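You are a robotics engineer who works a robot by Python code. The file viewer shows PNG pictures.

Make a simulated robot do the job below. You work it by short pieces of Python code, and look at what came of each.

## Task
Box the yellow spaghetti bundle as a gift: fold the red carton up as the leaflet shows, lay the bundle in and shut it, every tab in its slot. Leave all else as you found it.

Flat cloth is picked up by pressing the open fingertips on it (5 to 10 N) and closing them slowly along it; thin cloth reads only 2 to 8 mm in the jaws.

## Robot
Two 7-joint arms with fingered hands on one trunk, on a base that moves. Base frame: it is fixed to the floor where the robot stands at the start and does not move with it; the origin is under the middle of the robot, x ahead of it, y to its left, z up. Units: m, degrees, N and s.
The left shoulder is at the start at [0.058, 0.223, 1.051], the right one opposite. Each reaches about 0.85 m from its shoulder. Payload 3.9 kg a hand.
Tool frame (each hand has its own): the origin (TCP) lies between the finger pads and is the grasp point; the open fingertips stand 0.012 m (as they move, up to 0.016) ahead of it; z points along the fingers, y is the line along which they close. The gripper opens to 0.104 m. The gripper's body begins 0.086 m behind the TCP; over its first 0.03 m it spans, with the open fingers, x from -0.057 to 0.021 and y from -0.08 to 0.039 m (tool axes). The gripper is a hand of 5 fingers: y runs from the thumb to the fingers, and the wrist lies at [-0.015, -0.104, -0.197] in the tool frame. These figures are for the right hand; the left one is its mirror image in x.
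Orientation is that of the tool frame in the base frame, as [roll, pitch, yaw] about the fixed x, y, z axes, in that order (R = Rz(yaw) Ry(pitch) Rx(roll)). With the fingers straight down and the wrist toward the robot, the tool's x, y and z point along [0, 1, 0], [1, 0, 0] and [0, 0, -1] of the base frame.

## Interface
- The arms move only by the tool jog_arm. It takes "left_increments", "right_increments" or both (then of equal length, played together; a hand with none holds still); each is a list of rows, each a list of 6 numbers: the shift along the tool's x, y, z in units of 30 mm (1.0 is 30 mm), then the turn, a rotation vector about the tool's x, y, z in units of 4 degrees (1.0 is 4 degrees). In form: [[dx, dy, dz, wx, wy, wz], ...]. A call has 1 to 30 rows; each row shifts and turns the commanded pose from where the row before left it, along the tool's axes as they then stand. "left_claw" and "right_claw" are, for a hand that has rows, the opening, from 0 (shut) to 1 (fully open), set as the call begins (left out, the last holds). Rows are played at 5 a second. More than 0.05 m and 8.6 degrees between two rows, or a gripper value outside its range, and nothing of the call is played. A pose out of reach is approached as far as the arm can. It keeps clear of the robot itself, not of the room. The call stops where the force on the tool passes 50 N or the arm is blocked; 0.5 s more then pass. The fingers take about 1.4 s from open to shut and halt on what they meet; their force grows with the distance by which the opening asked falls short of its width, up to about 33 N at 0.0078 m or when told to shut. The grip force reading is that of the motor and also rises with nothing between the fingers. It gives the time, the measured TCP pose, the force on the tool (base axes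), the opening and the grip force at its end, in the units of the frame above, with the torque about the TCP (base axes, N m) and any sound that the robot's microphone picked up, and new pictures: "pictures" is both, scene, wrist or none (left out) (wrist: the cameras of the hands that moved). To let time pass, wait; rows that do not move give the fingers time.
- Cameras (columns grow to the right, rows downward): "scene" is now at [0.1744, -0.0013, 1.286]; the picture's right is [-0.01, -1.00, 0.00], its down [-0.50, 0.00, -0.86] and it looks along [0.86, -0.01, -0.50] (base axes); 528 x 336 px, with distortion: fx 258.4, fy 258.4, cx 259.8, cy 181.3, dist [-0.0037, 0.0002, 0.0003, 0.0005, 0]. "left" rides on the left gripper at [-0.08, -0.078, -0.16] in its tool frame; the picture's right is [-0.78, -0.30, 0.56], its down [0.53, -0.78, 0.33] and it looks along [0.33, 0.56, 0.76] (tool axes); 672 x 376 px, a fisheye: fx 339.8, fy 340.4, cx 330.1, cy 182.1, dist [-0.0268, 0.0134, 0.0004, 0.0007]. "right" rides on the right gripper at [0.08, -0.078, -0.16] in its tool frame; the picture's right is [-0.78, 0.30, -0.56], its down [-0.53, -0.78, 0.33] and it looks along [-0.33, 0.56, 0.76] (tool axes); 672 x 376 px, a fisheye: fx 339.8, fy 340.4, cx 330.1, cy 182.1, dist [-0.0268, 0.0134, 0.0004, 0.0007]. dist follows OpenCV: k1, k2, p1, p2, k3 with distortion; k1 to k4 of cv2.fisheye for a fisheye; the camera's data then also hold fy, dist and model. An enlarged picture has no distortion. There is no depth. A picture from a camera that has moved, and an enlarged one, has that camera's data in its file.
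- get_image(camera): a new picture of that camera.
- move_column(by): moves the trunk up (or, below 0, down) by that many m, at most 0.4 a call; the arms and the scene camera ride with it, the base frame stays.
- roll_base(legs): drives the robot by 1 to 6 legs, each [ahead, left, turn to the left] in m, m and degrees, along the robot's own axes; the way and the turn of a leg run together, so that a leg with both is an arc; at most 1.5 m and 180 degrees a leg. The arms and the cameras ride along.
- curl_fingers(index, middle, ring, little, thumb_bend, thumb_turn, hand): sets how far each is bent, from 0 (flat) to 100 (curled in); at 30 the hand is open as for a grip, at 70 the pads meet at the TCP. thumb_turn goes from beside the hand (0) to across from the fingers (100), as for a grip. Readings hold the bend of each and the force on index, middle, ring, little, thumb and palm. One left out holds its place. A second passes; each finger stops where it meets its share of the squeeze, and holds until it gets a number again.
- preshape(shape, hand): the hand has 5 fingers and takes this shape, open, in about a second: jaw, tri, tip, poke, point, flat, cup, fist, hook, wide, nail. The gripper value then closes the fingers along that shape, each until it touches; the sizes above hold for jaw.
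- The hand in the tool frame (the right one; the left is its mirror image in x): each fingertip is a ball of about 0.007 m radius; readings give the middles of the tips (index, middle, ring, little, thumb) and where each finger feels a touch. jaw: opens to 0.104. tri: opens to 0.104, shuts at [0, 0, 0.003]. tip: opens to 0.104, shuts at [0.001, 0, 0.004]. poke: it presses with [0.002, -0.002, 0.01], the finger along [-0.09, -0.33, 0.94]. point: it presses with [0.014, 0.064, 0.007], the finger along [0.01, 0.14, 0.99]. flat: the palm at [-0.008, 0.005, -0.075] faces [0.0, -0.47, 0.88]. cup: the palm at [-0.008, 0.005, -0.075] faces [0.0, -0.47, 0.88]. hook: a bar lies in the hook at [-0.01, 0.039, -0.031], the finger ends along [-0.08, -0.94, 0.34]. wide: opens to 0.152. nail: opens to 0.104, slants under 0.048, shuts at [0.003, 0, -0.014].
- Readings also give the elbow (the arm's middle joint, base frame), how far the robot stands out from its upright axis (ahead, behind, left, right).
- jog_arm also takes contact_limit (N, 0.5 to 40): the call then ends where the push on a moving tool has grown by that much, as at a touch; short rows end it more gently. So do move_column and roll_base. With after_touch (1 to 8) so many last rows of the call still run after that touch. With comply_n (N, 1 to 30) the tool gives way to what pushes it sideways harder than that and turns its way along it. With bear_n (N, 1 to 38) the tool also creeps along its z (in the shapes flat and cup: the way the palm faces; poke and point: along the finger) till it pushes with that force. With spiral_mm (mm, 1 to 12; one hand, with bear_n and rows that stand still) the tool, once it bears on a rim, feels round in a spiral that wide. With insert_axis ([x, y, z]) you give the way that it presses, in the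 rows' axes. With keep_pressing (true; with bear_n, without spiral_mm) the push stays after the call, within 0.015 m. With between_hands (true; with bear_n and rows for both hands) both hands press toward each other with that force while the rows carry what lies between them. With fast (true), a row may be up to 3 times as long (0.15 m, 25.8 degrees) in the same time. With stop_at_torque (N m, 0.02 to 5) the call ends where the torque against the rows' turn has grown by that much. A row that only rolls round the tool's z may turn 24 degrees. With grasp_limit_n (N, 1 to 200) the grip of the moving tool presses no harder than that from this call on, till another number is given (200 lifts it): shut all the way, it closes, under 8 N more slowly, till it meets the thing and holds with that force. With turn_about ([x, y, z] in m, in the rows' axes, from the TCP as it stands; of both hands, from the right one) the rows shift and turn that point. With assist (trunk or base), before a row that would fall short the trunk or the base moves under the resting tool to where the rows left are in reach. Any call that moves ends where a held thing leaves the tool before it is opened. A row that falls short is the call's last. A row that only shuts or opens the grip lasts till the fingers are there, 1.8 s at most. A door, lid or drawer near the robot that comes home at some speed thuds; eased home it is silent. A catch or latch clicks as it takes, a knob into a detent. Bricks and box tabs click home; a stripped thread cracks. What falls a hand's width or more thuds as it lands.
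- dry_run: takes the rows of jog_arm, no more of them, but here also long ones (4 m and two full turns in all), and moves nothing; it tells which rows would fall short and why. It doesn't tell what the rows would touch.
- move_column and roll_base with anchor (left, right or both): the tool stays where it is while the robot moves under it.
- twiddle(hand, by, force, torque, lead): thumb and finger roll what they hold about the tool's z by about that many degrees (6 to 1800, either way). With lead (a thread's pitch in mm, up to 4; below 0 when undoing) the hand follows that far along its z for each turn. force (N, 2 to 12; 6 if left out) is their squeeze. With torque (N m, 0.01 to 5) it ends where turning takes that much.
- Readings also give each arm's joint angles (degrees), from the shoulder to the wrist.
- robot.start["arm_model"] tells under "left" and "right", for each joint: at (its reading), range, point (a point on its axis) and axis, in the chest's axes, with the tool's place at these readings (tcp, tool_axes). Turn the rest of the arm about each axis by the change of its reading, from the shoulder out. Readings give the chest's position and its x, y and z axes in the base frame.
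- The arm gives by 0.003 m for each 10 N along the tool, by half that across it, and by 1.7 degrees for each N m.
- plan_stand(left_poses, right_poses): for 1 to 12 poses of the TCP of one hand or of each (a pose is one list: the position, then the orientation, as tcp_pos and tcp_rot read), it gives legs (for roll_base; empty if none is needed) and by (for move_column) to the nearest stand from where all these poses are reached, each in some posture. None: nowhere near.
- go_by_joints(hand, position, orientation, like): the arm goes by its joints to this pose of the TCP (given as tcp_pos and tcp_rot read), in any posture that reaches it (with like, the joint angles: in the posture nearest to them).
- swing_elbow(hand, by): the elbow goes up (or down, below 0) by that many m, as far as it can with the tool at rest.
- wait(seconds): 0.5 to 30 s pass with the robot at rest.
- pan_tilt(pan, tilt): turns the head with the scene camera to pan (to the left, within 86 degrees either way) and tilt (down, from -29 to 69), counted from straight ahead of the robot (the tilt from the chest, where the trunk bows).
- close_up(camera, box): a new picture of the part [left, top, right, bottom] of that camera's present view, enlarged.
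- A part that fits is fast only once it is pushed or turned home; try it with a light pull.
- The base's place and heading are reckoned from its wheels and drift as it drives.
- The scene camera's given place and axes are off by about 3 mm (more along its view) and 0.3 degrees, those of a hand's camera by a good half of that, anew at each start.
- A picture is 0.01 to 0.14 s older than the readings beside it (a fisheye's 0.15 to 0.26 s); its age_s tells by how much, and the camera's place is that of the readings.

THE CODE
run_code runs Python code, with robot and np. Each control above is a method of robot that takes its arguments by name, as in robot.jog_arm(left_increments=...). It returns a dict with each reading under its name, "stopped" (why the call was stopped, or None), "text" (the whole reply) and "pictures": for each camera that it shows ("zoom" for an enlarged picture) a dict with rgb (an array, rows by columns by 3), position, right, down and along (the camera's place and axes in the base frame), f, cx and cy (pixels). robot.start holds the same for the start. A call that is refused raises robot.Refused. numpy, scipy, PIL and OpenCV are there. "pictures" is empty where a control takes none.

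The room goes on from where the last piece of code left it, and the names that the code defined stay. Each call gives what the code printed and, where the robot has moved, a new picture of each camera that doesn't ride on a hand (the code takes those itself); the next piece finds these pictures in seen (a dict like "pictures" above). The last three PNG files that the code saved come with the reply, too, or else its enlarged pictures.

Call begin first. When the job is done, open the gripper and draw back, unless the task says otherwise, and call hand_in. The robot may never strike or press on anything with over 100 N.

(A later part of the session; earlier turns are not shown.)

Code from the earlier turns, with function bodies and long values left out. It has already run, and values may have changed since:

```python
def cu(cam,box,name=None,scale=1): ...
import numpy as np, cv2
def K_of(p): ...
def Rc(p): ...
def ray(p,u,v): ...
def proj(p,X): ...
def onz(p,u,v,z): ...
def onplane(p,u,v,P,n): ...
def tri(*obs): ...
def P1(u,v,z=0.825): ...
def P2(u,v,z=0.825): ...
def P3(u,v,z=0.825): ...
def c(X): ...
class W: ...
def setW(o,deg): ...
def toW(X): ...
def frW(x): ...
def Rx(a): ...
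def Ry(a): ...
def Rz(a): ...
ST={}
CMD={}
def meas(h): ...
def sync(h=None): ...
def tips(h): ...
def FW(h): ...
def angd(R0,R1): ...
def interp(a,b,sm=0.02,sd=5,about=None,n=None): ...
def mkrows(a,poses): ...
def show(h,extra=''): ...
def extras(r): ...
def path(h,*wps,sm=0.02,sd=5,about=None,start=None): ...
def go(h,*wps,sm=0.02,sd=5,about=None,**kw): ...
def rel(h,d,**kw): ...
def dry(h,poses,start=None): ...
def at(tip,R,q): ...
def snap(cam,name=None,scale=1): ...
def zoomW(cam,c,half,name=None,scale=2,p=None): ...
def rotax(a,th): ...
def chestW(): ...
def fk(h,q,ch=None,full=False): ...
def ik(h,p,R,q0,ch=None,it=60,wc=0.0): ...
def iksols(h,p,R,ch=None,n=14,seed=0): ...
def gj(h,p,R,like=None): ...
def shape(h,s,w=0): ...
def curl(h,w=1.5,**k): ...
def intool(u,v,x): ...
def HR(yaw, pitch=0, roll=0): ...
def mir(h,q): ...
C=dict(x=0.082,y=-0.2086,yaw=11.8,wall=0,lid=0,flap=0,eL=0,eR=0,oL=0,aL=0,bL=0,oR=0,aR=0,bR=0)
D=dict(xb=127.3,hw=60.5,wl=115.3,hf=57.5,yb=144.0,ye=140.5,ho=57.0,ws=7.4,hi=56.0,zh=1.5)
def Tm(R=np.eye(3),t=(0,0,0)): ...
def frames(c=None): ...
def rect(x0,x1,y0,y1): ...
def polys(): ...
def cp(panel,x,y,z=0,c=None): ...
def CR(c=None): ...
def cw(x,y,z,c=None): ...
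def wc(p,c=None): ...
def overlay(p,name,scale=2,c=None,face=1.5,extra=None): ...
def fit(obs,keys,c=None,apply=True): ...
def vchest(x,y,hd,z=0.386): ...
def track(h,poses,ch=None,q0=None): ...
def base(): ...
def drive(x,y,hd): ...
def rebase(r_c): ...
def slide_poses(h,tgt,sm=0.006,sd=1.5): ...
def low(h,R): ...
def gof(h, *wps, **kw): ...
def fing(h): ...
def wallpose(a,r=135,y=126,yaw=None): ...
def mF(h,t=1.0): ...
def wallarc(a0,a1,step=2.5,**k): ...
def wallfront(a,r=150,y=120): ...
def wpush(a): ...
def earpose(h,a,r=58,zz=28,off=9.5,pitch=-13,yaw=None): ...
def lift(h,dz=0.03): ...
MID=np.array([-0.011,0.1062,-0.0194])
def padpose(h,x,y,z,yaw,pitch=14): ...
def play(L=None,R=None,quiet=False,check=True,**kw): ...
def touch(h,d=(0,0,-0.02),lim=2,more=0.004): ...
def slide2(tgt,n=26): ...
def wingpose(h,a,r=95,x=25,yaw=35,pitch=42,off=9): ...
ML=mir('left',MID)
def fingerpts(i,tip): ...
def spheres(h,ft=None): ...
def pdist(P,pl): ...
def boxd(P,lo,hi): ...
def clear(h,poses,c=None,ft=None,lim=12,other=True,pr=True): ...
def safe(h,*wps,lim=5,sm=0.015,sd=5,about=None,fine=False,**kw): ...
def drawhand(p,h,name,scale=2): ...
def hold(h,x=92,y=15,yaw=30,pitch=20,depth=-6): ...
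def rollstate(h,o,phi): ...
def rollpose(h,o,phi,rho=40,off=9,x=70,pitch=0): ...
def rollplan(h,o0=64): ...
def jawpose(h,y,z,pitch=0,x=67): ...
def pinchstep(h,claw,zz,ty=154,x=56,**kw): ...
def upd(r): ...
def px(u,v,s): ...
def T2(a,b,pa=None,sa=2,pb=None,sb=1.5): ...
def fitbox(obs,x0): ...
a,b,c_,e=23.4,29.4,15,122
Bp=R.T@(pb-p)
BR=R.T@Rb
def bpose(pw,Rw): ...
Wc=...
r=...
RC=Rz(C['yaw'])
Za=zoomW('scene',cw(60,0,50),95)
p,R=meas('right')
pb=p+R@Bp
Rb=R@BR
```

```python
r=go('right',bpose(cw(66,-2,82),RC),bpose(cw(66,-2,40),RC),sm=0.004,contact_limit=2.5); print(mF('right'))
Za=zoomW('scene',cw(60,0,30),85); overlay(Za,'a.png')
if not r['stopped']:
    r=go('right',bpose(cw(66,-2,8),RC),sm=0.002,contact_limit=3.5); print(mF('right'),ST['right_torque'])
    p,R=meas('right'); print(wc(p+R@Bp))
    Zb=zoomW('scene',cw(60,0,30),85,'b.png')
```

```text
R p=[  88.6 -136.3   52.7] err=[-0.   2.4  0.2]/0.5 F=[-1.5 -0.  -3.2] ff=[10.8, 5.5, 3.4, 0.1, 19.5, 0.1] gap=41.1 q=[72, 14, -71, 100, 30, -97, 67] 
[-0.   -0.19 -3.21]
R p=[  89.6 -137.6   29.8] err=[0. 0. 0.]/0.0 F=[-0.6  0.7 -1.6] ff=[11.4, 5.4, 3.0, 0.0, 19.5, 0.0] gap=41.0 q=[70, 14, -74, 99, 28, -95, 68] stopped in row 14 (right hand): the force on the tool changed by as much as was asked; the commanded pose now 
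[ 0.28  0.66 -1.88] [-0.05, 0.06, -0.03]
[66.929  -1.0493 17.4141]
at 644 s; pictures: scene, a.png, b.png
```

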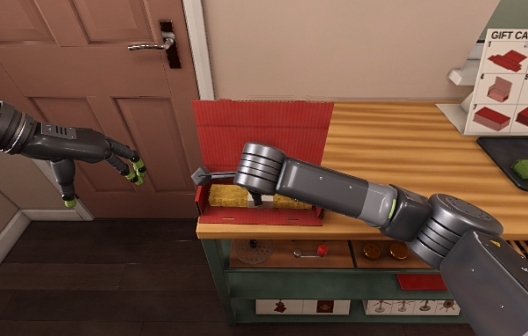

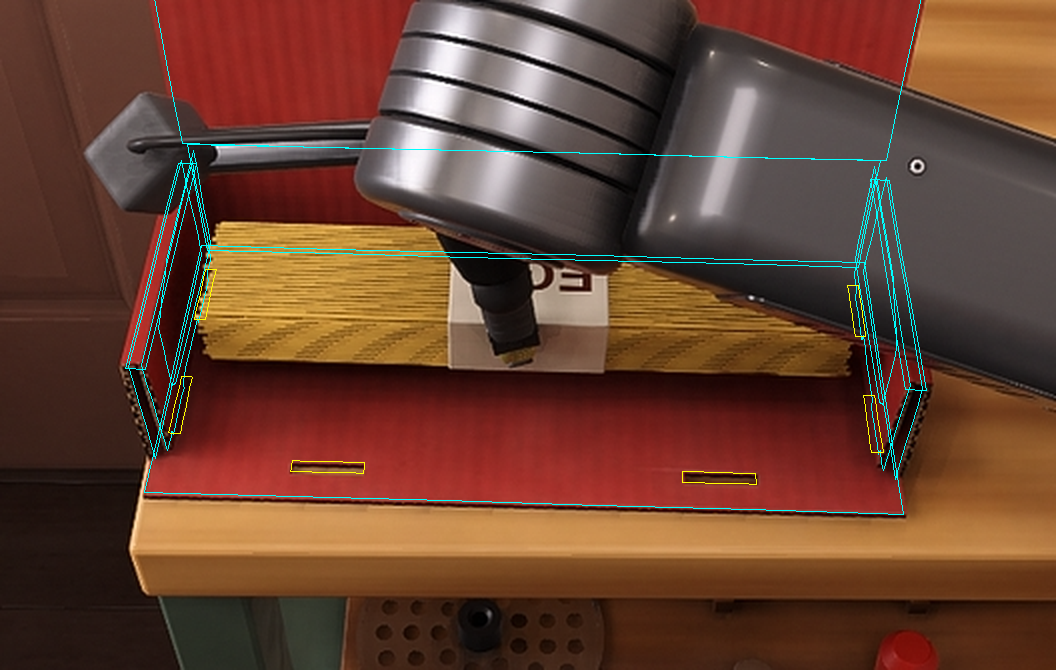

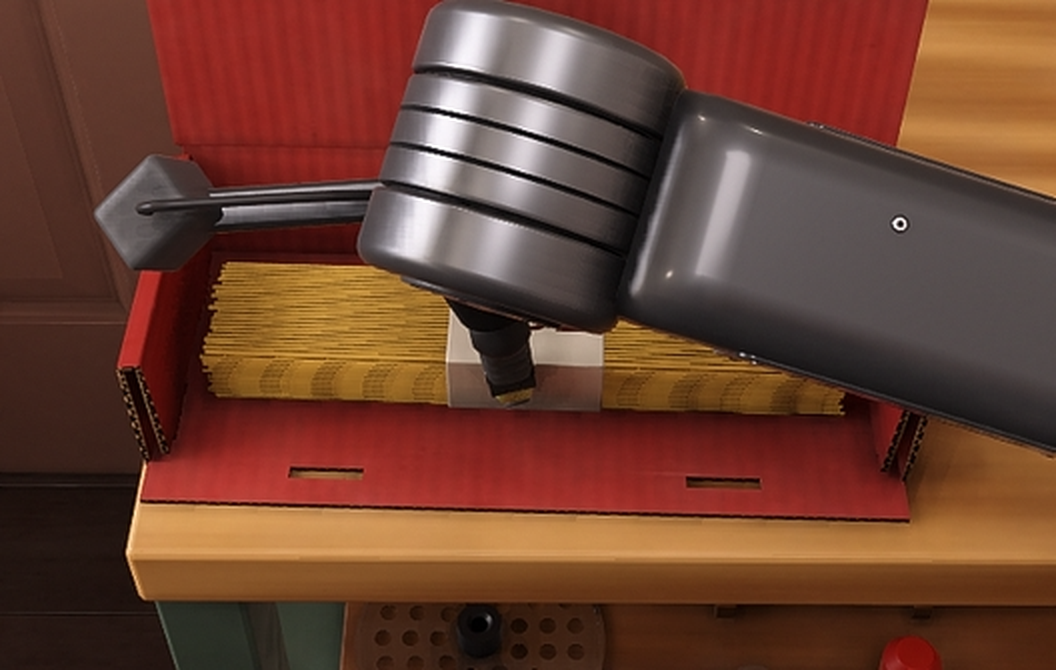

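```python
rel('right',[0,0,-0.002],sm=0.001); print(mF('right'))
play(R=[CMD['right']]*3,right_claw=0.58); sync('right'); fing('right')
clear('right',path('right',(CMD['right'][0]+[0,0,0.07],None),sm=0.005))
rel('right',[-0.002,0,0.05],sm=0.005,quiet=True)
safe('right',(cw(30,-20,130),None),(cw(20,-250,170),HR(30,0)),lim=6,quiet=True)
Za=zoomW('scene',cw(60,0,110),150); overlay(Za,'a.png')
```

```text
R p=[  89.5 -137.7   29.6] err=[-0.1 -0.   1.8]/0.2 F=[0.7 0.2 0.7] ff=[11.6, 5.7, 2.9, 0.0, 19.9, 0.0] gap=41.0 q=[70, 14, -74, 99, 28, -95, 68] 
[0.55 1.1  1.2 ]
R p=[  88.1 -137.3   30. ] err=[-1.5  0.3  2.2]/0.2 F=[-1.4 -0.4 -1. ] ff=[0.0, 1.7, 0.1, 0.0, 0.0, 0.1] gap=60.5 q=[70, 14, -74, 99, 28, -95, 68] 
right [47.0, 46.0, 47.0, 47.0, 48.0, 100.0] [0.0, 1.7, 0.1, 0.0, 0.0, 0.1] [[101.4, 15.3, 27.2], [102.3, -1.4, 27.2], [104.7, -18.3, 33.6], [106.5, -31.2, 46.6], [25.2, 3.5, 24.9]] [-1.4 -0.4 -1. ]
clear right 14 ['lid/middle:3@0', 'wall/middle:5@0', 'lid/ring:6@0', 'wall/middletip:7@0', 'wall/ring:7@0', 'wall/ringtip:8@0', 'lid/middletip:8@3', 'lid/ringtip:8@1']
at 656 s; pictures: scene, a.png
```

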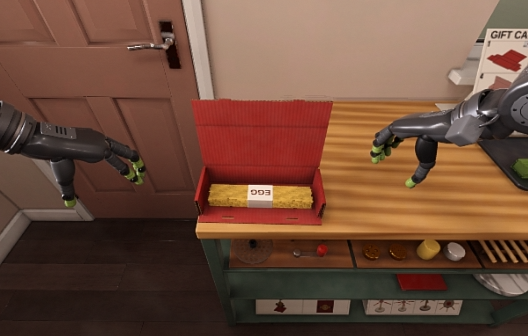

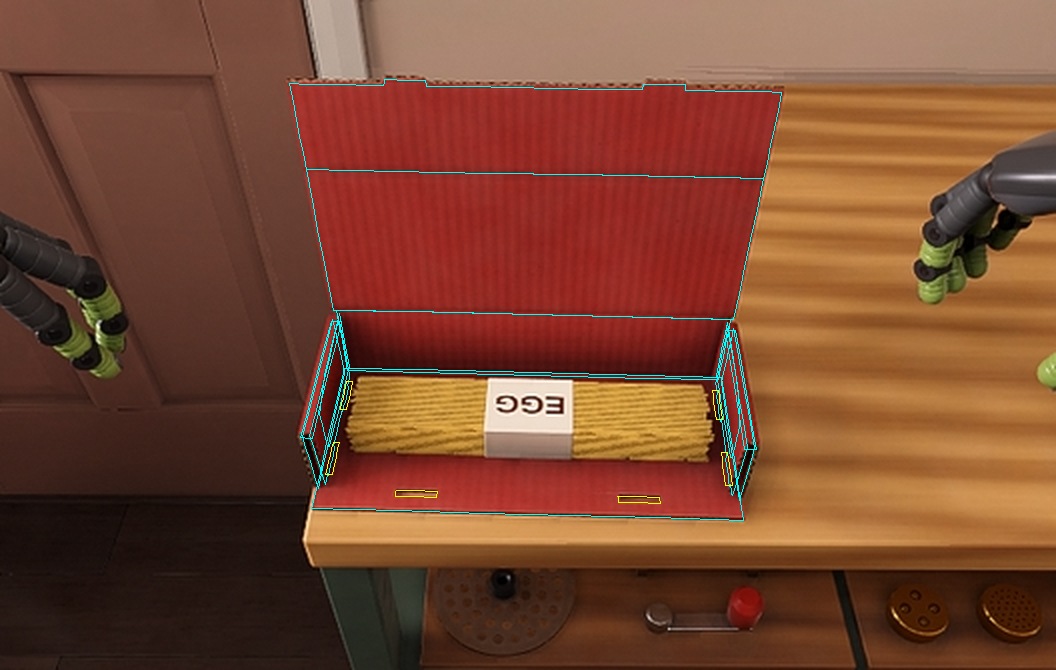

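```python
s5=open('coll.py').read().replace("        if other: ds['hand']","        if BUN: ds['bundle']=boxd(wc(X/1000),np.array([42,-127,3]),np.array([90,127,34]))-S[:,3]\n        if other: ds['hand']")
open('coll.py','w').write(s5); BUN=True; exec(s5)
def jawft(claw):
    g=claw*0.052+0.007
    return np.array([[0.006,g,0.004],[-0.011,g,0.004],[-0.027,g+.001,0],[-0.043,g+.002,-0.012],[0,-g-.001,0.003]])
def flappose(claw,pitch,phi,rt=0,y=0,lid=0,off=9.5):
    c=dict(C,flap=phi,lid=lid); ft=jawft(claw)
    T=cp('flap',rt,y,off,c) if rt>0 else cp('lid',D['wl']+rt,y,off,c)
    return at(T,HR(C['yaw'],pitch),ft[4])
def mind(b,pan,names): 
    v=[d for (k,n),(d,i) in b.items() if k==pan and any(n.startswith(x) for x in names)]; return round(float(min(v)),1) if v else 99
for claw in (0.25,0.42):
  for rt in (-5,12):
    out=[]
    for pitch in (0,15,30,45,60,75,90):
        ps=None
        for phi in range(-40,90,2):
            b=clear('right',[flappose(claw,pitch,phi,rt)],c=dict(C,flap=phi),ft=jawft(claw),pr=False,other=False,lim=25)
            if mind(b,'flap',['index','middle','ring','little'])>=0: ps=phi; break
        out.append((pitch,ps,mind(b,'flap',['palm']),mind(b,'table',['wrist','flange','cam'])))
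    print(claw,rt,out)
```

```text
0.25 -5 [(0, -28, 14.6, 99), (15, -12, 16.7, 99), (30, 2, 19.7, 99), (45, 18, 22.1, 99), (60, -40, 99, 99), (75, -40, 99, 99), (90, -40, 99, 99)]
0.25 12 [(0, -38, 99, 99), (15, -24, 99, 99), (30, -8, 99, 99), (45, 6, 99, 99), (60, -40, 99, 99), (75, -40, 99, 99), (90, -40, 99, 99)]
0.42 -5 [(0, -40, 21.6, 99), (15, -30, 99, 99), (30, -16, 99, 99), (45, -2, 99, 99), (60, -40, 99, 99), (75, -40, 99, 99), (90, -40, 99, 99)]
0.42 12 [(0, -40, 99, 99), (15, -40, 99, 99), (30, -40, 99, 99), (45, -40, 99, 99), (60, -40, 99, 99), (75, -40, 99, 99), (90, -40, 99, 99)]
at 656 s; pictures: none, as the robot has not moved
```

```python
shape('left','flat',1)
def wallhold(z,h='left',x=60):
    g=1 if h=='left' else -1
    return at(cw(x,g*132,z),HR(C['yaw']-g*85,20),mir(h,MID))
safe('left',wallhold(120),wallhold(85),about=ML,fine=True,quiet=True)
go('left',wallhold(60),sm=0.003); fing('left')
# plan for the right hand
E=[flappose(0.55,20,0,rt=75,off=28,y=20),flappose(0.55,20,0,rt=-6,off=24,y=20)]
P=path('right',(cw(60,-150,280),HR(15,20)),*E)
rot=[flappose(0.25,p_,0,rt=-6,y=20) for p_ in np.arange(20,91,5)]
clear('right',P,ft=jawft(0.55),lim=15)
clear('right',rot,ft=jawft(0.25),c=[dict(C,flap=max(0,p_-28)) for p_ in np.arange(20,91,5)],lim=20)
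print(dry('right',P[::2]+[P[-1]]+rot))
```

```text
L p=[72.  79.4  6.9] err=[ 0.5 -1.1  1.5]/1.0 F=[-0.5  0.9  5.4] ff=[2.0, 1.5, 1.7, 0.0, 0.0, 0.0] gap=0.4 q=[43, 38, -21, 76, 100, -88, -73] 
left [0.0, 0.0, 0.0, 5.0, 32.0, 0.0] [2.0, 1.5, 1.7, 0.0, 0.0, 0.0] [[36.1, 139.0, 66.1], [60.4, 130.7, 66.6], [81.6, 142.8, 66.2], [99.7, 171.7, 62.7], [3.8, 182.7, 71.1]] [-0.5  0.9  5.4]
clear right 23 ['flap/little:13@22', 'lid/thumbtip:14@22']
clear right 15 ['lid/thumbtip:-0@1', 'flap/little:-0@4', 'flap/thumbtip:0@14', 'flap/index:1@2', 'flap/littletip:5@8', 'flap/ring:8@2', 'flap/middle:11@2', 'flap/indextip:12@8', 'flap/ringtip:15@8', 'flap/palm:15@0', 'flap/middletip:16@8', 'flap/thumb:16@0', 'lid/thumb:17@0']
every row is in reach
right fingertips at the last pose, as now bent (base frame): [[1.038, 0.882, 1.047], [1.031, 0.867, 1.048], [1.021, 0.853, 1.048], [1.005, 0.844, 1.05], [1.035, 0.877, 0.971]]
at 664 s; pictures: scene
```

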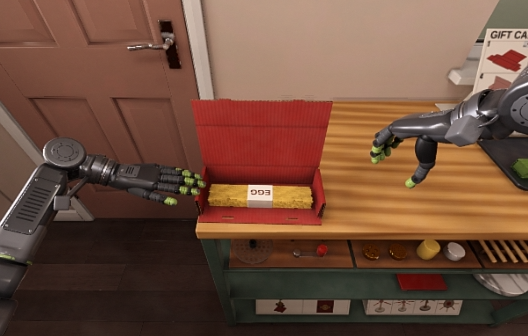

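```python
rel('left',[0,0,-0.003],sm=0.002)
play(R=[CMD['right']]*2,right_claw=0.55,grasp_limit_n=200,quiet=True)
safe('right',(cw(60,-150,280),HR(15,20)),E[0],lim=8,quiet=True,fine=True)
go('right',E[1],sm=0.008); fing('right')
Za=zoomW('scene',cw(100,20,170),150); overlay(Za,'a.png')
Wl=snap('left','b.png',1.4)
```

```text
L p=[72.5 81.4  6.3] err=[0.9 0.9 3.9]/1.4 F=[-0.  -1.4  9.3] ff=[1.9, 3.7, 3.3, 0.0, 0.0, 0.0] gap=0.4 q=[42, 38, -21, 76, 100, -88, -74] 
SOUND 667.1 heard: click, click
R p=[  37.1 -394.2  167.3] err=[ 1.4 -1.8 -2.7]/0.5 F=[-0.4  0.8  0. ] ff=[0.0, 0.1, 0.0, 0.1, 0.0, 0.1] gap=56.9 q=[69, 63, -45, 116, 78, -79, 17] heard: click, click
R p=[ 168.3 -124.8  188.1] err=[-2.3  1.8  0.4]/0.5 F=[-1.6  0.  -0.6] ff=[0.0, 0.0, 0.1, 0.1, 0.1, 0.1] gap=56.9 q=[84, 12, -69, 94, 24, -92, 69] 
right [48.0, 48.0, 48.0, 48.0, 49.0, 100.0] [0.0, 0.0, 0.1, 0.1, 0.1, 0.1] [[179.4, 27.4, 197.0], [179.0, 10.2, 196.7], [177.9, -5.0, 199.6], [177.6, -20.6, 212.6], [110.4, 21.7, 172.4]] [-1.6  0.  -0.6]
at 677 s; pictures: scene, a.png, b.png
```

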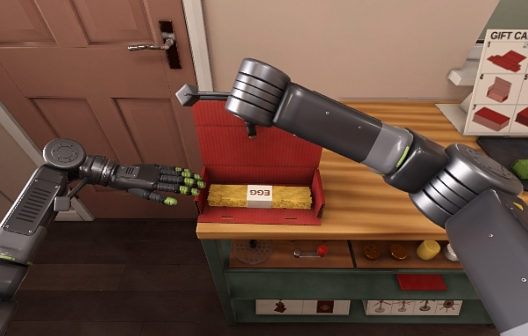

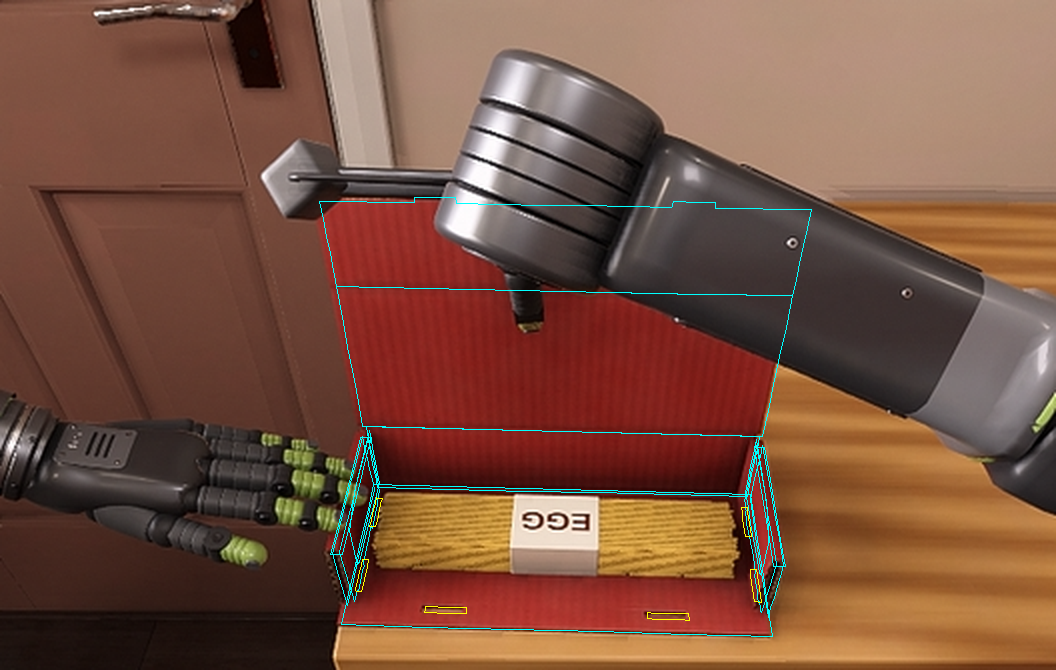

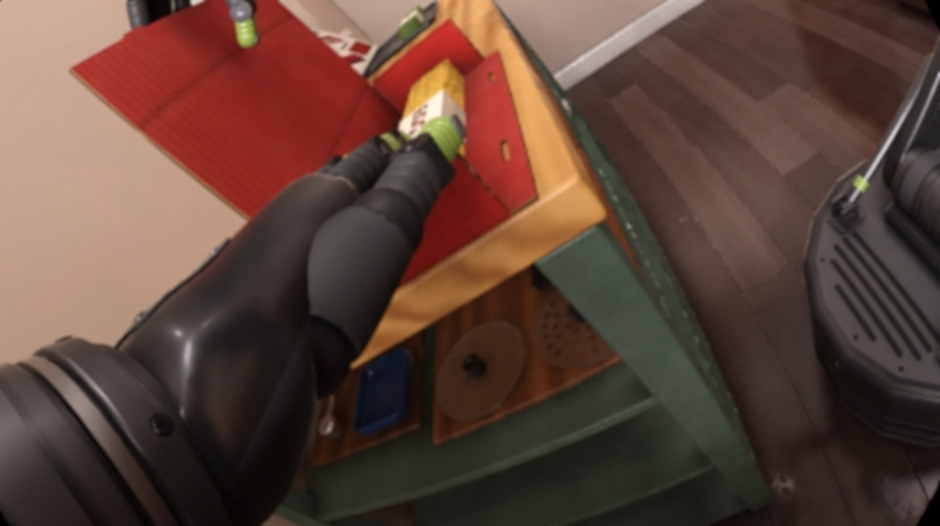

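```python
Zb=zoomW('scene',cw(40,138,25),44,'b.png'); Zc=zoomW('scene',cw(40,-138,25),44,'c.png'); fing('left')
Wz=zoomW('left',cw(30,-138,25),56,'a.png',1.3)
```

```text
left [0.0, 0.0, 0.0, 3.0, 32.0, 0.0] [5.7, 2.6, 2.3, 0.1, 0.1, 0.0] [[36.6, 143.1, 65.6], [59.3, 134.1, 66.0], [82.1, 146.1, 66.0], [101.1, 174.4, 65.1], [4.0, 185.3, 72.2]] [-1.2 -0.1  9.7]
at 677 s; pictures: b.png, c.png, a.png
```

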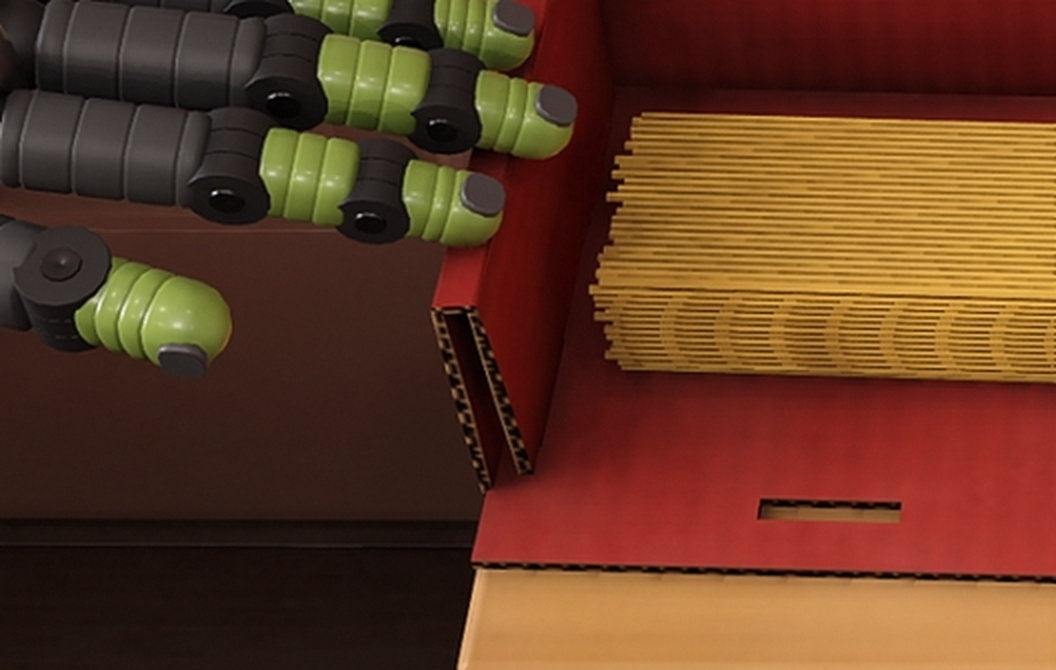

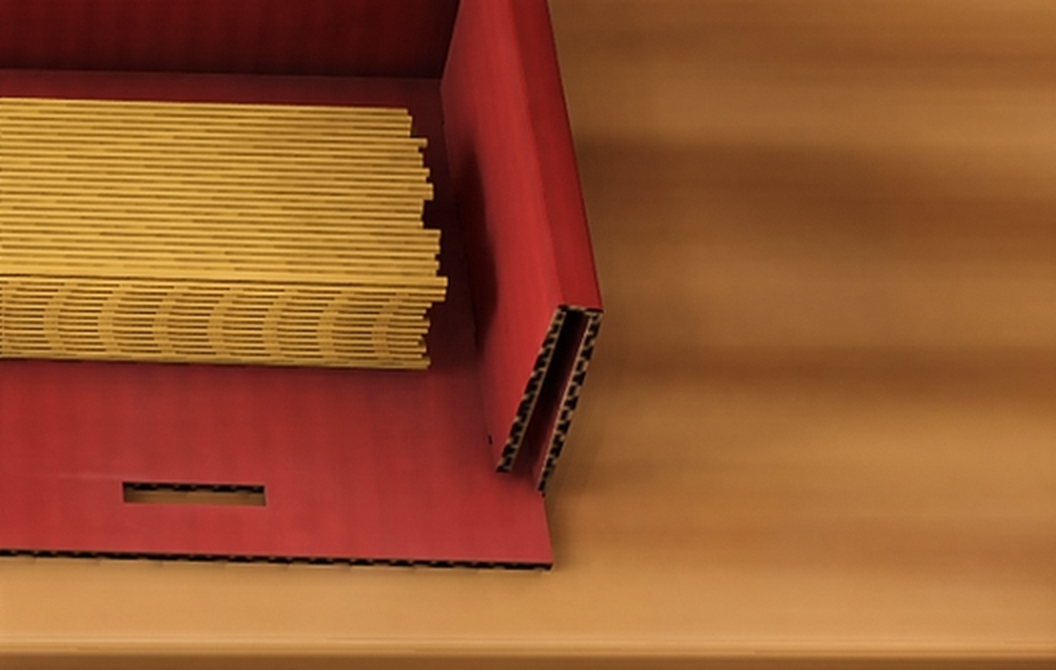

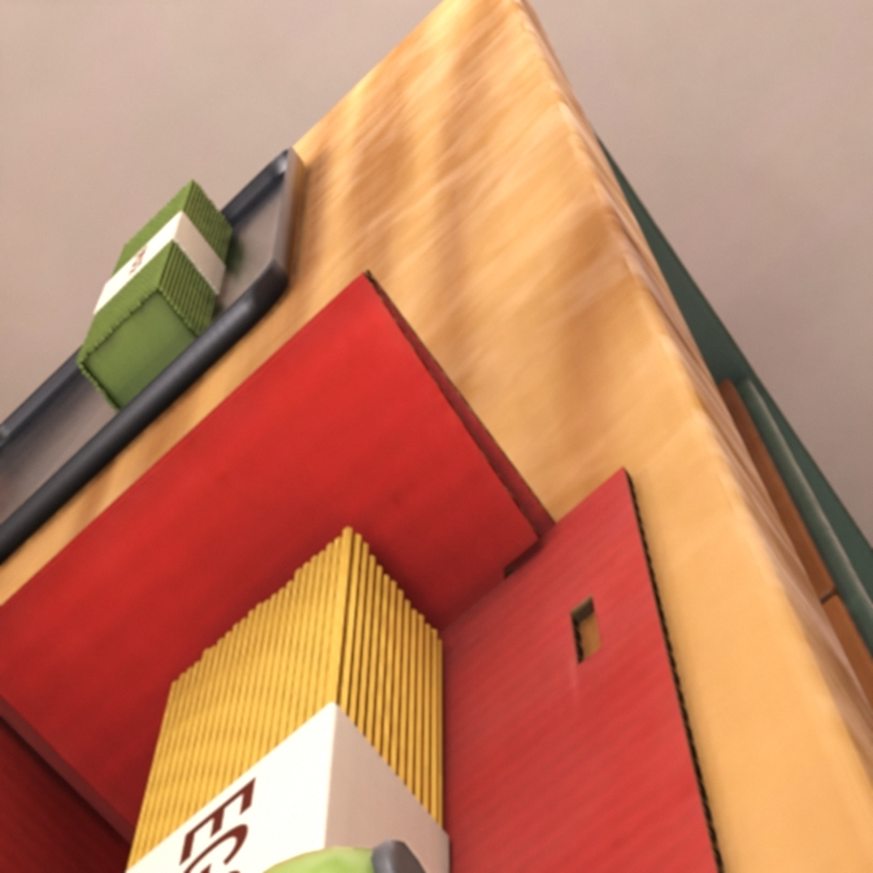

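```python
play(R=[CMD['right']]*3,right_claw=0.25,quiet=True); fing('right')
sync('right')
def rotto(p0,p1,step=2.5): return [flappose(0.25,p_,0,rt=-6,y=20,off=9) for p_ in np.arange(p0,p1+.1,step)]
r=play(R=path('right',rotto(20,20)[0],sm=0.002)+rotto(22.5,55)); print(mF('right')); fing('right')
Wl=snap('left','a.png',1.4)
Za=zoomW('scene',cw(100,20,170),150); overlay(Za,'b.png',c=dict(C,flap=25))
```

```text
right [60.0, 60.0, 60.0, 60.0, 60.0, 100.0] [0.0, 0.1, 0.1, 0.1, 0.0, 0.1] [[164.8, 27.9, 191.3], [164.8, 10.7, 190.4], [164.0, -5.4, 194.1], [161.7, -21.1, 206.8], [125.7, 21.8, 178.1]] [-0.3 -0.7 -0.4]
R p=[ 161.  -126.7  190.2] err=[-0.8 -0.4 -0.3]/0.9 F=[-2.9 -0.7  0.9] ff=[0.1, 0.1, 0.1, 5.8, 7.4, 0.0] gap=26.1 q=[78, 16, -85, 106, -17, -90, 85] 
[-3.23 -0.11  0.83]
right [60.0, 60.0, 60.0, 61.0, 61.0, 100.0] [0.0, 0.1, 0.0, 5.6, 8.1, 0.1] [[151.9, 26.4, 203.0], [152.3, 9.2, 202.3], [149.6, -6.9, 205.0], [139.4, -22.4, 214.0], [125.9, 19.5, 169.5]] [-3.1 -0.4  0.9]
at 684 s; pictures: scene, a.png, b.png
```

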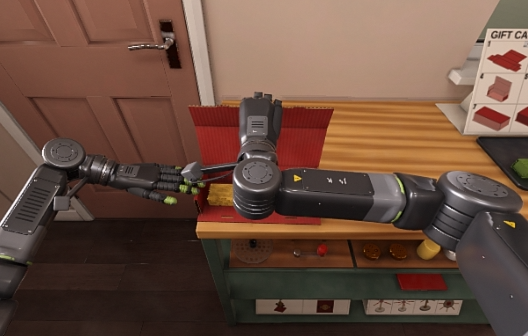

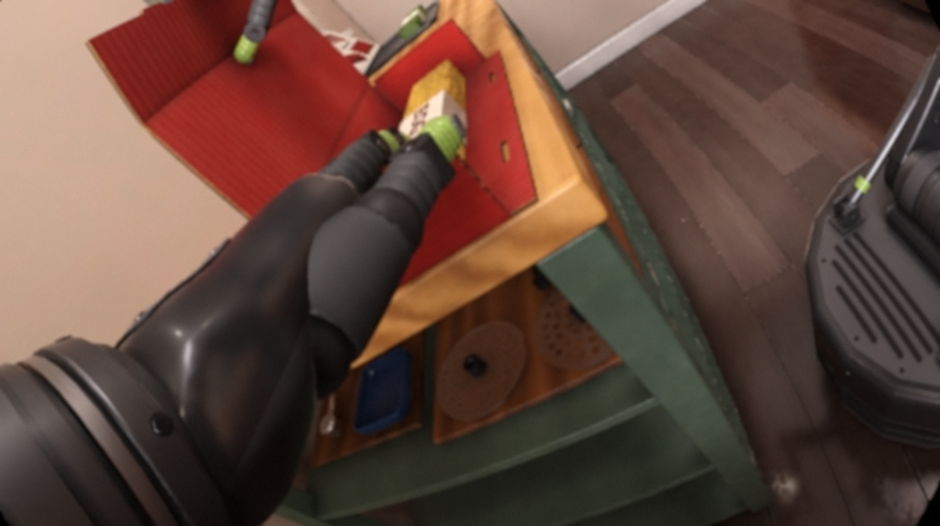

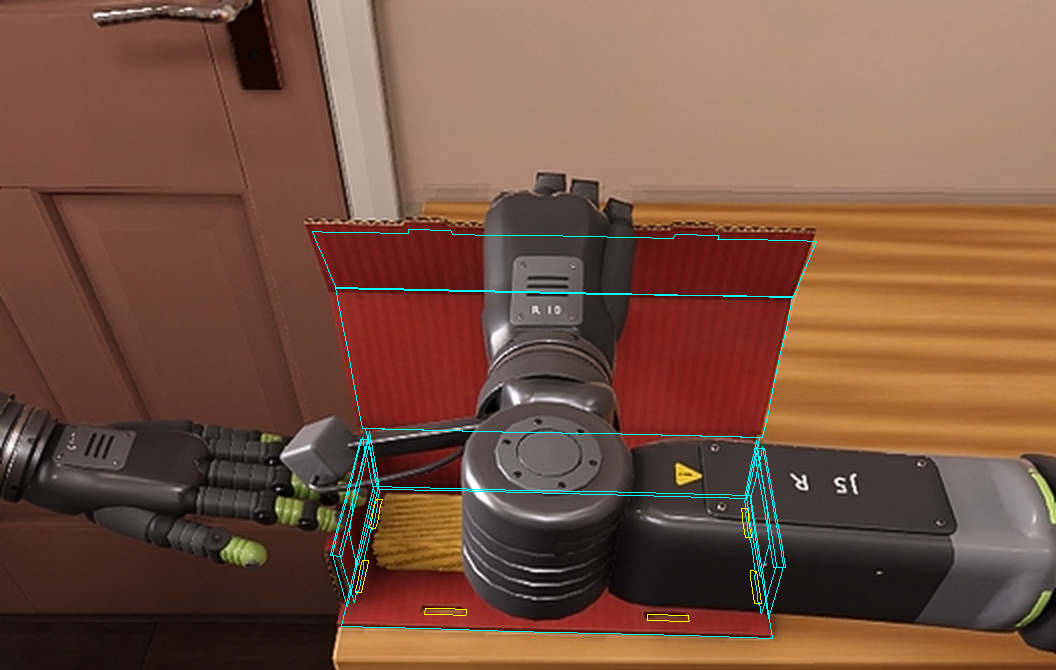

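```python
print(toW(ST['right_elbow']))
r=play(R=rotto(57.5,75)); print(mF('right'),toW(ST['right_elbow'])); fing('right')
r=play(R=rotto(77.5,92.5)); print(mF('right'),toW(ST['right_elbow'])); fing('right'); clear('right',[meas('right')],c=dict(C,flap=60),lim=45)
Wl=snap('left','a.png',1.4)
Za=zoomW('scene',cw(100,20,150),150); overlay(Za,'b.png',c=dict(C,flap=58))
```

```text
[-0.0878 -0.4363  0.2042]
R p=[ 153.4 -125.7  191.1] err=[-1.5  0.4 -1.5]/1.2 F=[-4.1 -1.1  1.1] ff=[0.0, 0.0, 0.0, 5.8, 8.4, 0.0] gap=24.9 q=[76, 16, -96, 102, -42, -92, 96] 
[-3.22 -0.41  1.53] [-0.0946 -0.4365  0.1869]
right [60.0, 60.0, 60.0, 59.0, 60.0, 100.0] [0.0, 0.0, 0.0, 5.3, 5.8, 0.0] [[137.7, 26.8, 210.6], [138.4, 9.6, 210.1], [135.0, -6.6, 211.7], [123.8, -22.0, 217.4], [125.3, 20.6, 173.8]] [-3.3  0.   3.5]
R p=[ 145.6 -126.5  191.6] err=[-2.7 -0.6 -0.8]/1.1 F=[-3.3  0.2  5.1] ff=[0.0, 0.1, 0.1, 5.5, 5.8, 0.0] gap=25.7 q=[74, 13, -103, 91, -61, -97, 105] 
[-2.84  0.18  5.  ] [-0.0945 -0.4209  0.1761]
right [60.0, 60.0, 60.0, 60.0, 60.0, 100.0] [0.0, 0.0, 0.0, 6.1, 4.3, 0.1] [[124.8, 25.4, 212.5], [125.6, 8.2, 212.2], [121.8, -7.9, 212.7], [108.5, -23.8, 214.1], [125.2, 18.8, 171.4]] [-3.   0.3  5.4]
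clear right 1 ['flap/thumbtip:2@0', 'flap/little:2@0', 'flap/littletip:2@0', 'lid/thumbtip:2@0', 'flap/index:3@0', 'flap/ring:9@0', 'flap/indextip:9@0', 'flap/ringtip:12@0', 'flap/middle:14@0', 'flap/middletip:15@0', 'lid/thumb:19@0', 'flap/thumb:21@0', 'lid/middletip:29@0', 'lid/indextip:29@0']
at 690 s; pictures: scene, a.png, b.png
```

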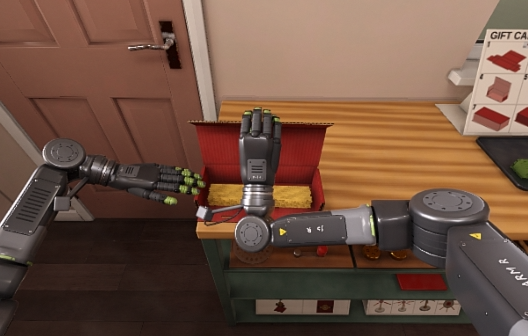

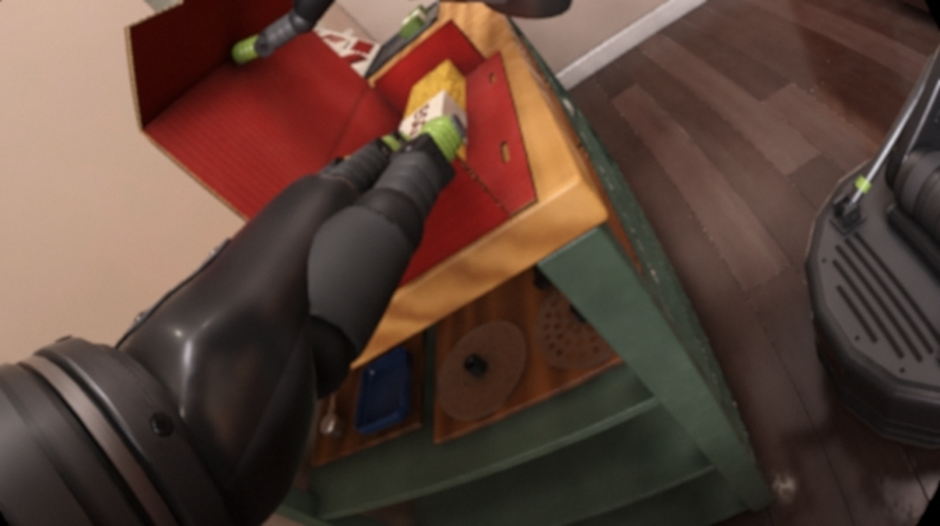

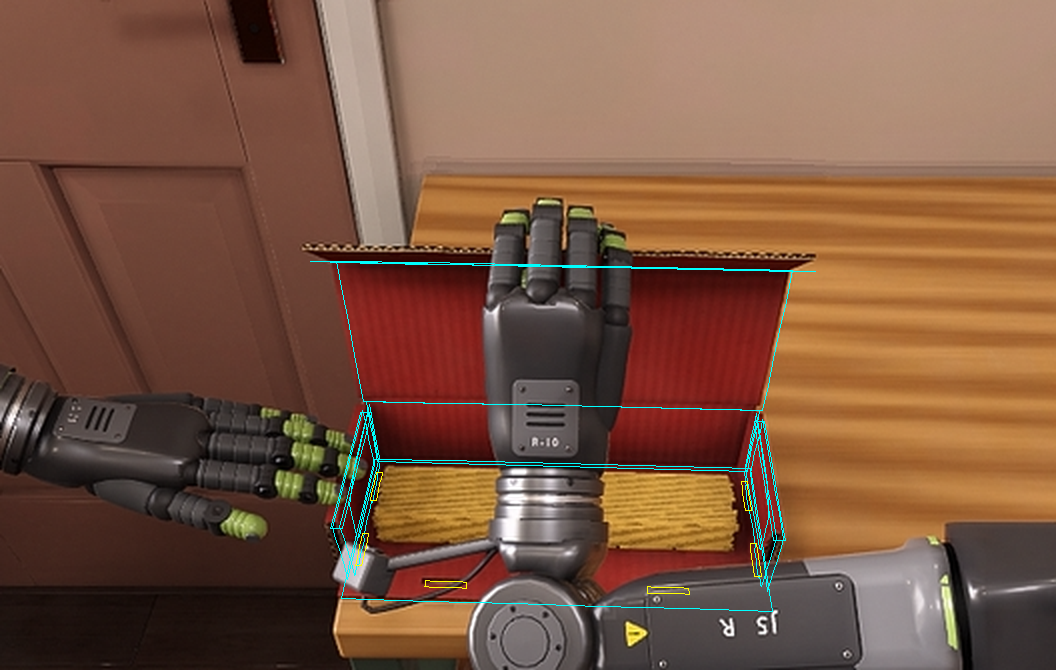

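```python
def fpt(phi,rho): return cp('flap',rho,0,-9.5,dict(C,flap=phi))
p0,R0_=CMD['right']; P=[]
for f in np.arange(54,87,2): P.append((p0+fpt(f,46)-fpt(52,46),R0_))
p1=P[-1][0]
P2=[(p1+fpt(f,30)-fpt(86,30),R0_) for f in np.arange(88,103,2)]
clear('right',P+P2,c=[dict(C,flap=f) for f in np.arange(54,103,2)],lim=25)
play(R=P); print(mF('right')); fing('right')
Wl=snap('left','a.png',1.2)
play(R=P2); print(mF('right',2)); fing('right')
Wl=snap('left','b.png',1.2)
Za=zoomW('scene',cw(100,20,150),150); overlay(Za,'c.png',c=dict(C,flap=98))
```

```text
clear right 25 ['flap/little:-4@0', 'flap/littletip:-4@0', 'flap/index:-3@0', 'lid/thumbtip:1@0', 'flap/middletip:1@24', 'flap/indextip:1@24', 'flap/ringtip:1@16', 'flap/thumbtip:2@0', 'flap/ring:3@0', 'flap/middle:7@0', 'lid/thumb:18@0', 'lid/middletip:20@24', 'lid/indextip:21@24', 'flap/thumb:22@0']
R p=[ 131.1 -124.1  172.6] err=[-1.1  1.3  2.5]/0.6 F=[-1.3  2.2  6.5] ff=[0.0, 0.0, 0.1, 6.0, 0.0, 0.0] gap=25.5 q=[69, 13, -102, 91, -65, -97, 104] 
[-1.23  2.22  6.34]
right [60.0, 60.0, 60.0, 60.0, 60.0, 100.0] [0.0, 0.0, 0.2, 6.0, 0.0, 0.1] [[110.1, 27.2, 193.1], [110.8, 10.0, 192.9], [107.0, -6.1, 193.4], [94.2, -26.3, 192.5], [110.9, 20.5, 152.1]] [-1.7  1.3  6.6]
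R p=[ 127.8 -123.5  164. ] err=[-1.9  1.8  2.3]/0.5 F=[-1.3  1.7  7.4] ff=[0.6, 0.4, 0.1, 6.5, 0.0, 0.0] gap=25.9 q=[68, 13, -103, 90, -66, -98, 105] 
[-1.5   1.87  7.39]
right [60.0, 60.0, 59.0, 61.0, 60.0, 100.0] [1.1, 0.9, 0.0, 5.1, 0.0, 0.0] [[107.4, 28.0, 184.1], [106.1, 11.2, 183.7], [104.1, -5.7, 184.4], [91.2, -26.5, 182.9], [108.1, 21.0, 143.2]] [-0.1  2.5  6.6]
at 699 s; pictures: scene, a.png, b.png, c.png
```

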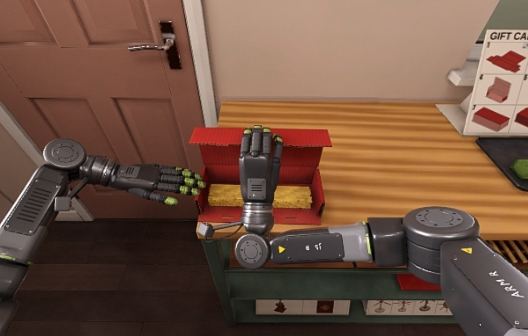

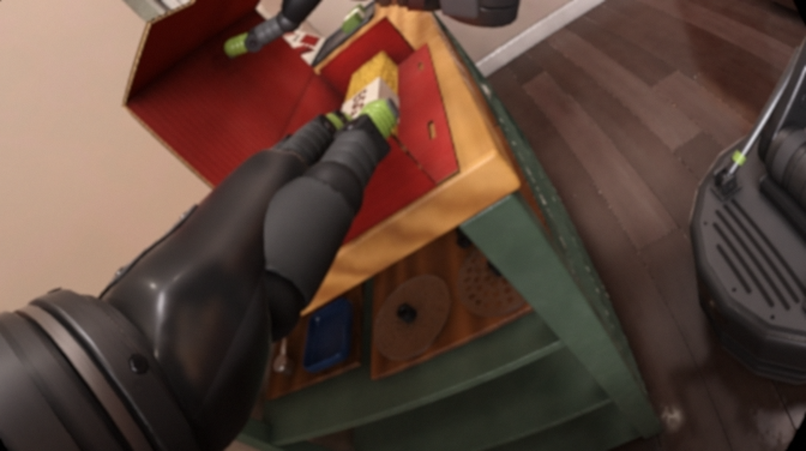

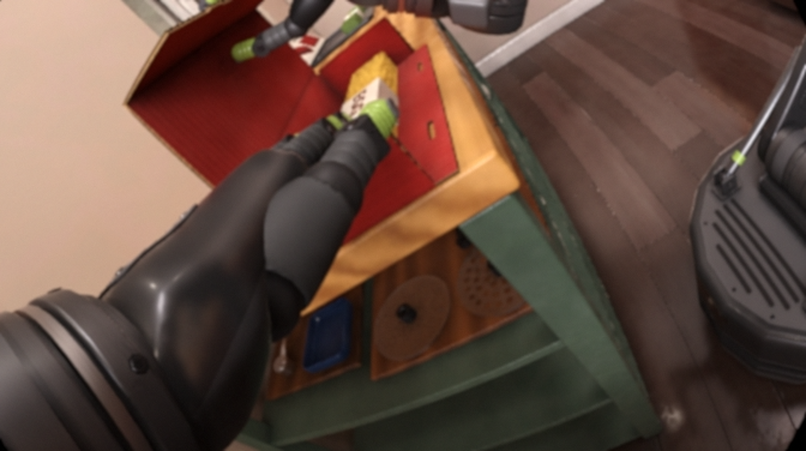

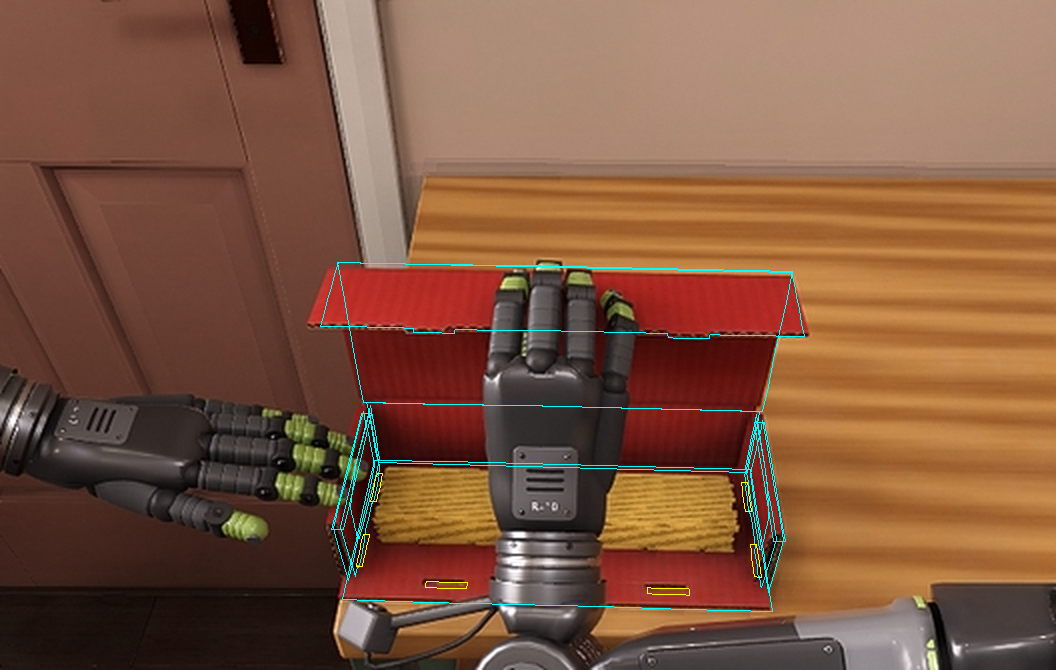

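```python
play(R=(P+P2)[::-1][1:-2],quiet=True); fing('right')
C['flap']=66
d=cp('flap',60,0,0)-cp('flap',0,0,0); d/=np.linalg.norm(d)
go('right',(CMD['right'][0]+d*0.006,None),quiet=True)
play(R=[CMD['right']]*2,right_claw=0.5,quiet=True); fing('right')
safe('right',(CMD['right'][0]+d*0.075,None),lim=3,quiet=True)
safe('right',(cw(20,-120,250),HR(25,40)),(cw(30,-260,230),HR(50,10)),lim=8,quiet=True)
Za=zoomW('scene',cw(100,20,130),150); overlay(Za,'c.png'); Wl=snap('left'); overlay(Wl,'a.png',1.4); fing('left')
```

```text
right [60.0, 60.0, 59.0, 60.0, 60.0, 100.0] [0.0, 0.1, 0.1, 0.1, 0.1, 0.1] [[123.2, 25.1, 206.6], [122.7, 6.9, 205.4], [119.9, -8.6, 206.7], [106.8, -24.7, 208.0], [123.6, 18.4, 165.6]] [-0.6 -1.2 -0.6]
right [50.0, 50.0, 50.0, 50.0, 50.0, 100.0] [0.1, 0.2, 0.0, 0.0, 0.1, 0.0] [[119.6, 24.6, 223.8], [119.6, 8.5, 223.8], [116.4, -8.6, 224.7], [103.8, -24.8, 225.1], [121.1, 18.9, 156.9]] [-0.2  0.8  0. ]
left [0.0, 0.0, 0.0, 3.0, 32.0, 0.0] [5.8, 2.3, 2.3, 0.0, 0.0, 0.0] [[36.8, 142.6, 66.5], [59.8, 132.8, 66.2], [82.1, 144.0, 66.3], [100.3, 172.0, 66.0], [4.2, 183.9, 72.5]] [-0.1 -0.6  9.8]
at 713 s; pictures: scene, c.png, a.png
```

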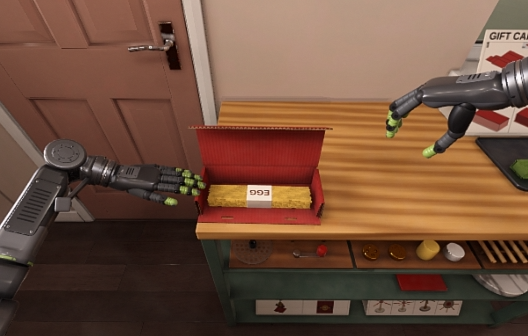

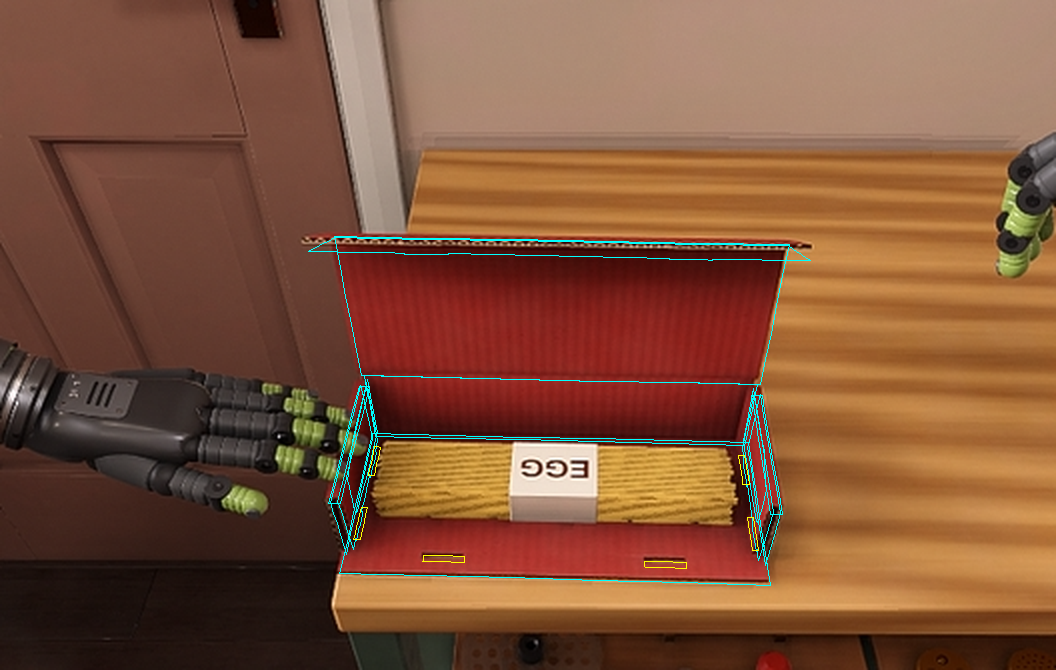

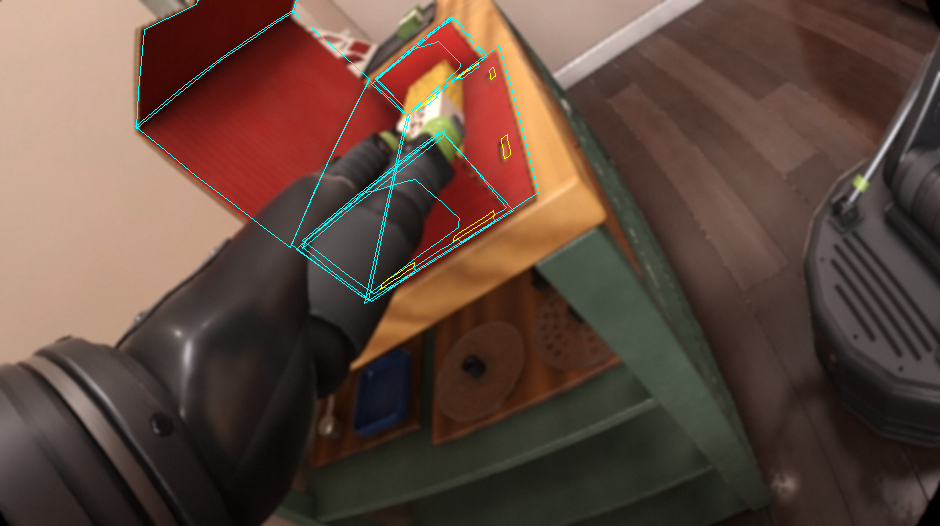

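```python
C['flap']=63
play(R=[CMD['right']]*4,right_claw=1.0,quiet=True)
FM=np.array([-0.011,0.059,0.004])
def lidstate(l):
    w=np.interp(l,[0,8],[86.7,91.5]); return dict(C,wall=w,lid=max(l+86.7-w,0))
def lidpose(l,rho=88,off=9,y=10,pitch=None):
    return at(cp('lid',rho,y,-off,lidstate(l)),HR(C['yaw'],np.interp(l,[0,90],[-5,30]) if pitch is None else pitch),FM)
Ls=np.arange(0,91,2.5); P=[lidpose(l,off=np.interp(l,[0,30],[15,9])) for l in Ls]
clear('right',P[:25],c=[lidstate(l) for l in Ls[:25]],lim=25)
clear('right',P[25:],c=[lidstate(l) for l in Ls[25:]],lim=25,other=False)
for l in (50,60,65,70): print(l,{k:round(v[0]) for k,v in clear('left',[meas('left')],c=lidstate(l),pr=False,lim=20,other=False).items() if k[0] in('lid','flap')})
s0=lidpose(0,off=32); above=(s0[0]+[0,0,0.08],s0[1])
A=path('right',(cw(70,-150,250),HR(20,5)),above,s0); clear('right',A,lim=20); print(dry('right',A[::2]+[s0]+P[::2]))
```

```text
clear right 25 ['lid/index:-3@0', 'flap/index:-3@0', 'lid/indextip:-0@0', 'lid/middletip:0@24', 'flap/indextip:2@4', 'lid/ringtip:2@12', 'lid/littletip:3@0', 'flap/littletip:3@0', 'lid/ring:5@0', 'flap/ring:5@0', 'lid/little:7@0', 'flap/little:7@0', 'flap/ringtip:7@0', 'lid/middle:11@0']
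clear right 12 ['lid/middletip:0@11', 'lid/indextip:1@0', 'lid/ringtip:4@0', 'lid/index:8@0', 'flap/index:9@0', 'flap/indextip:9@0', 'lid/littletip:14@0', 'lid/ring:15@0', 'flap/littletip:15@0', 'lid/middle:16@0', 'flap/ringtip:16@0', 'flap/ring:17@0', 'flap/middletip:19@0', 'flap/middle:20@0']
50 {('lid', 'ring'): 18, ('lid', 'ringtip'): 17}
60 {('lid', 'middle'): 18, ('lid', 'middletip'): 18, ('lid', 'ring'): 13, ('lid', 'ringtip'): 11}
65 {('lid', 'middle'): 12, ('lid', 'middletip'): 12, ('lid', 'ring'): 10, ('lid', 'ringtip'): 7}
70 {('lid', 'index'): 18, ('lid', 'indextip'): 18, ('lid', 'middle'): 7, ('lid', 'middletip'): 7, ('lid', 'ring'): 9, ('lid', 'ringtip'): 4}
clear right 20 ['flap/thumb:13@19', 'lid/index:13@19', 'flap/index:13@19', 'lid/indextip:17@19', 'flap/indextip:18@19', 'flap/littletip:20@19', 'lid/littletip:20@19', 'flap/little:20@19', 'lid/little:20@19']
every row is in reach
right fingertips at the last pose, as now bent (base frame): [[0.953, 0.918, 0.895], [0.947, 0.902, 0.894], [0.939, 0.888, 0.898], [0.923, 0.878, 0.913], [0.855, 0.953, 0.838]]
at 720 s; pictures: scene
```

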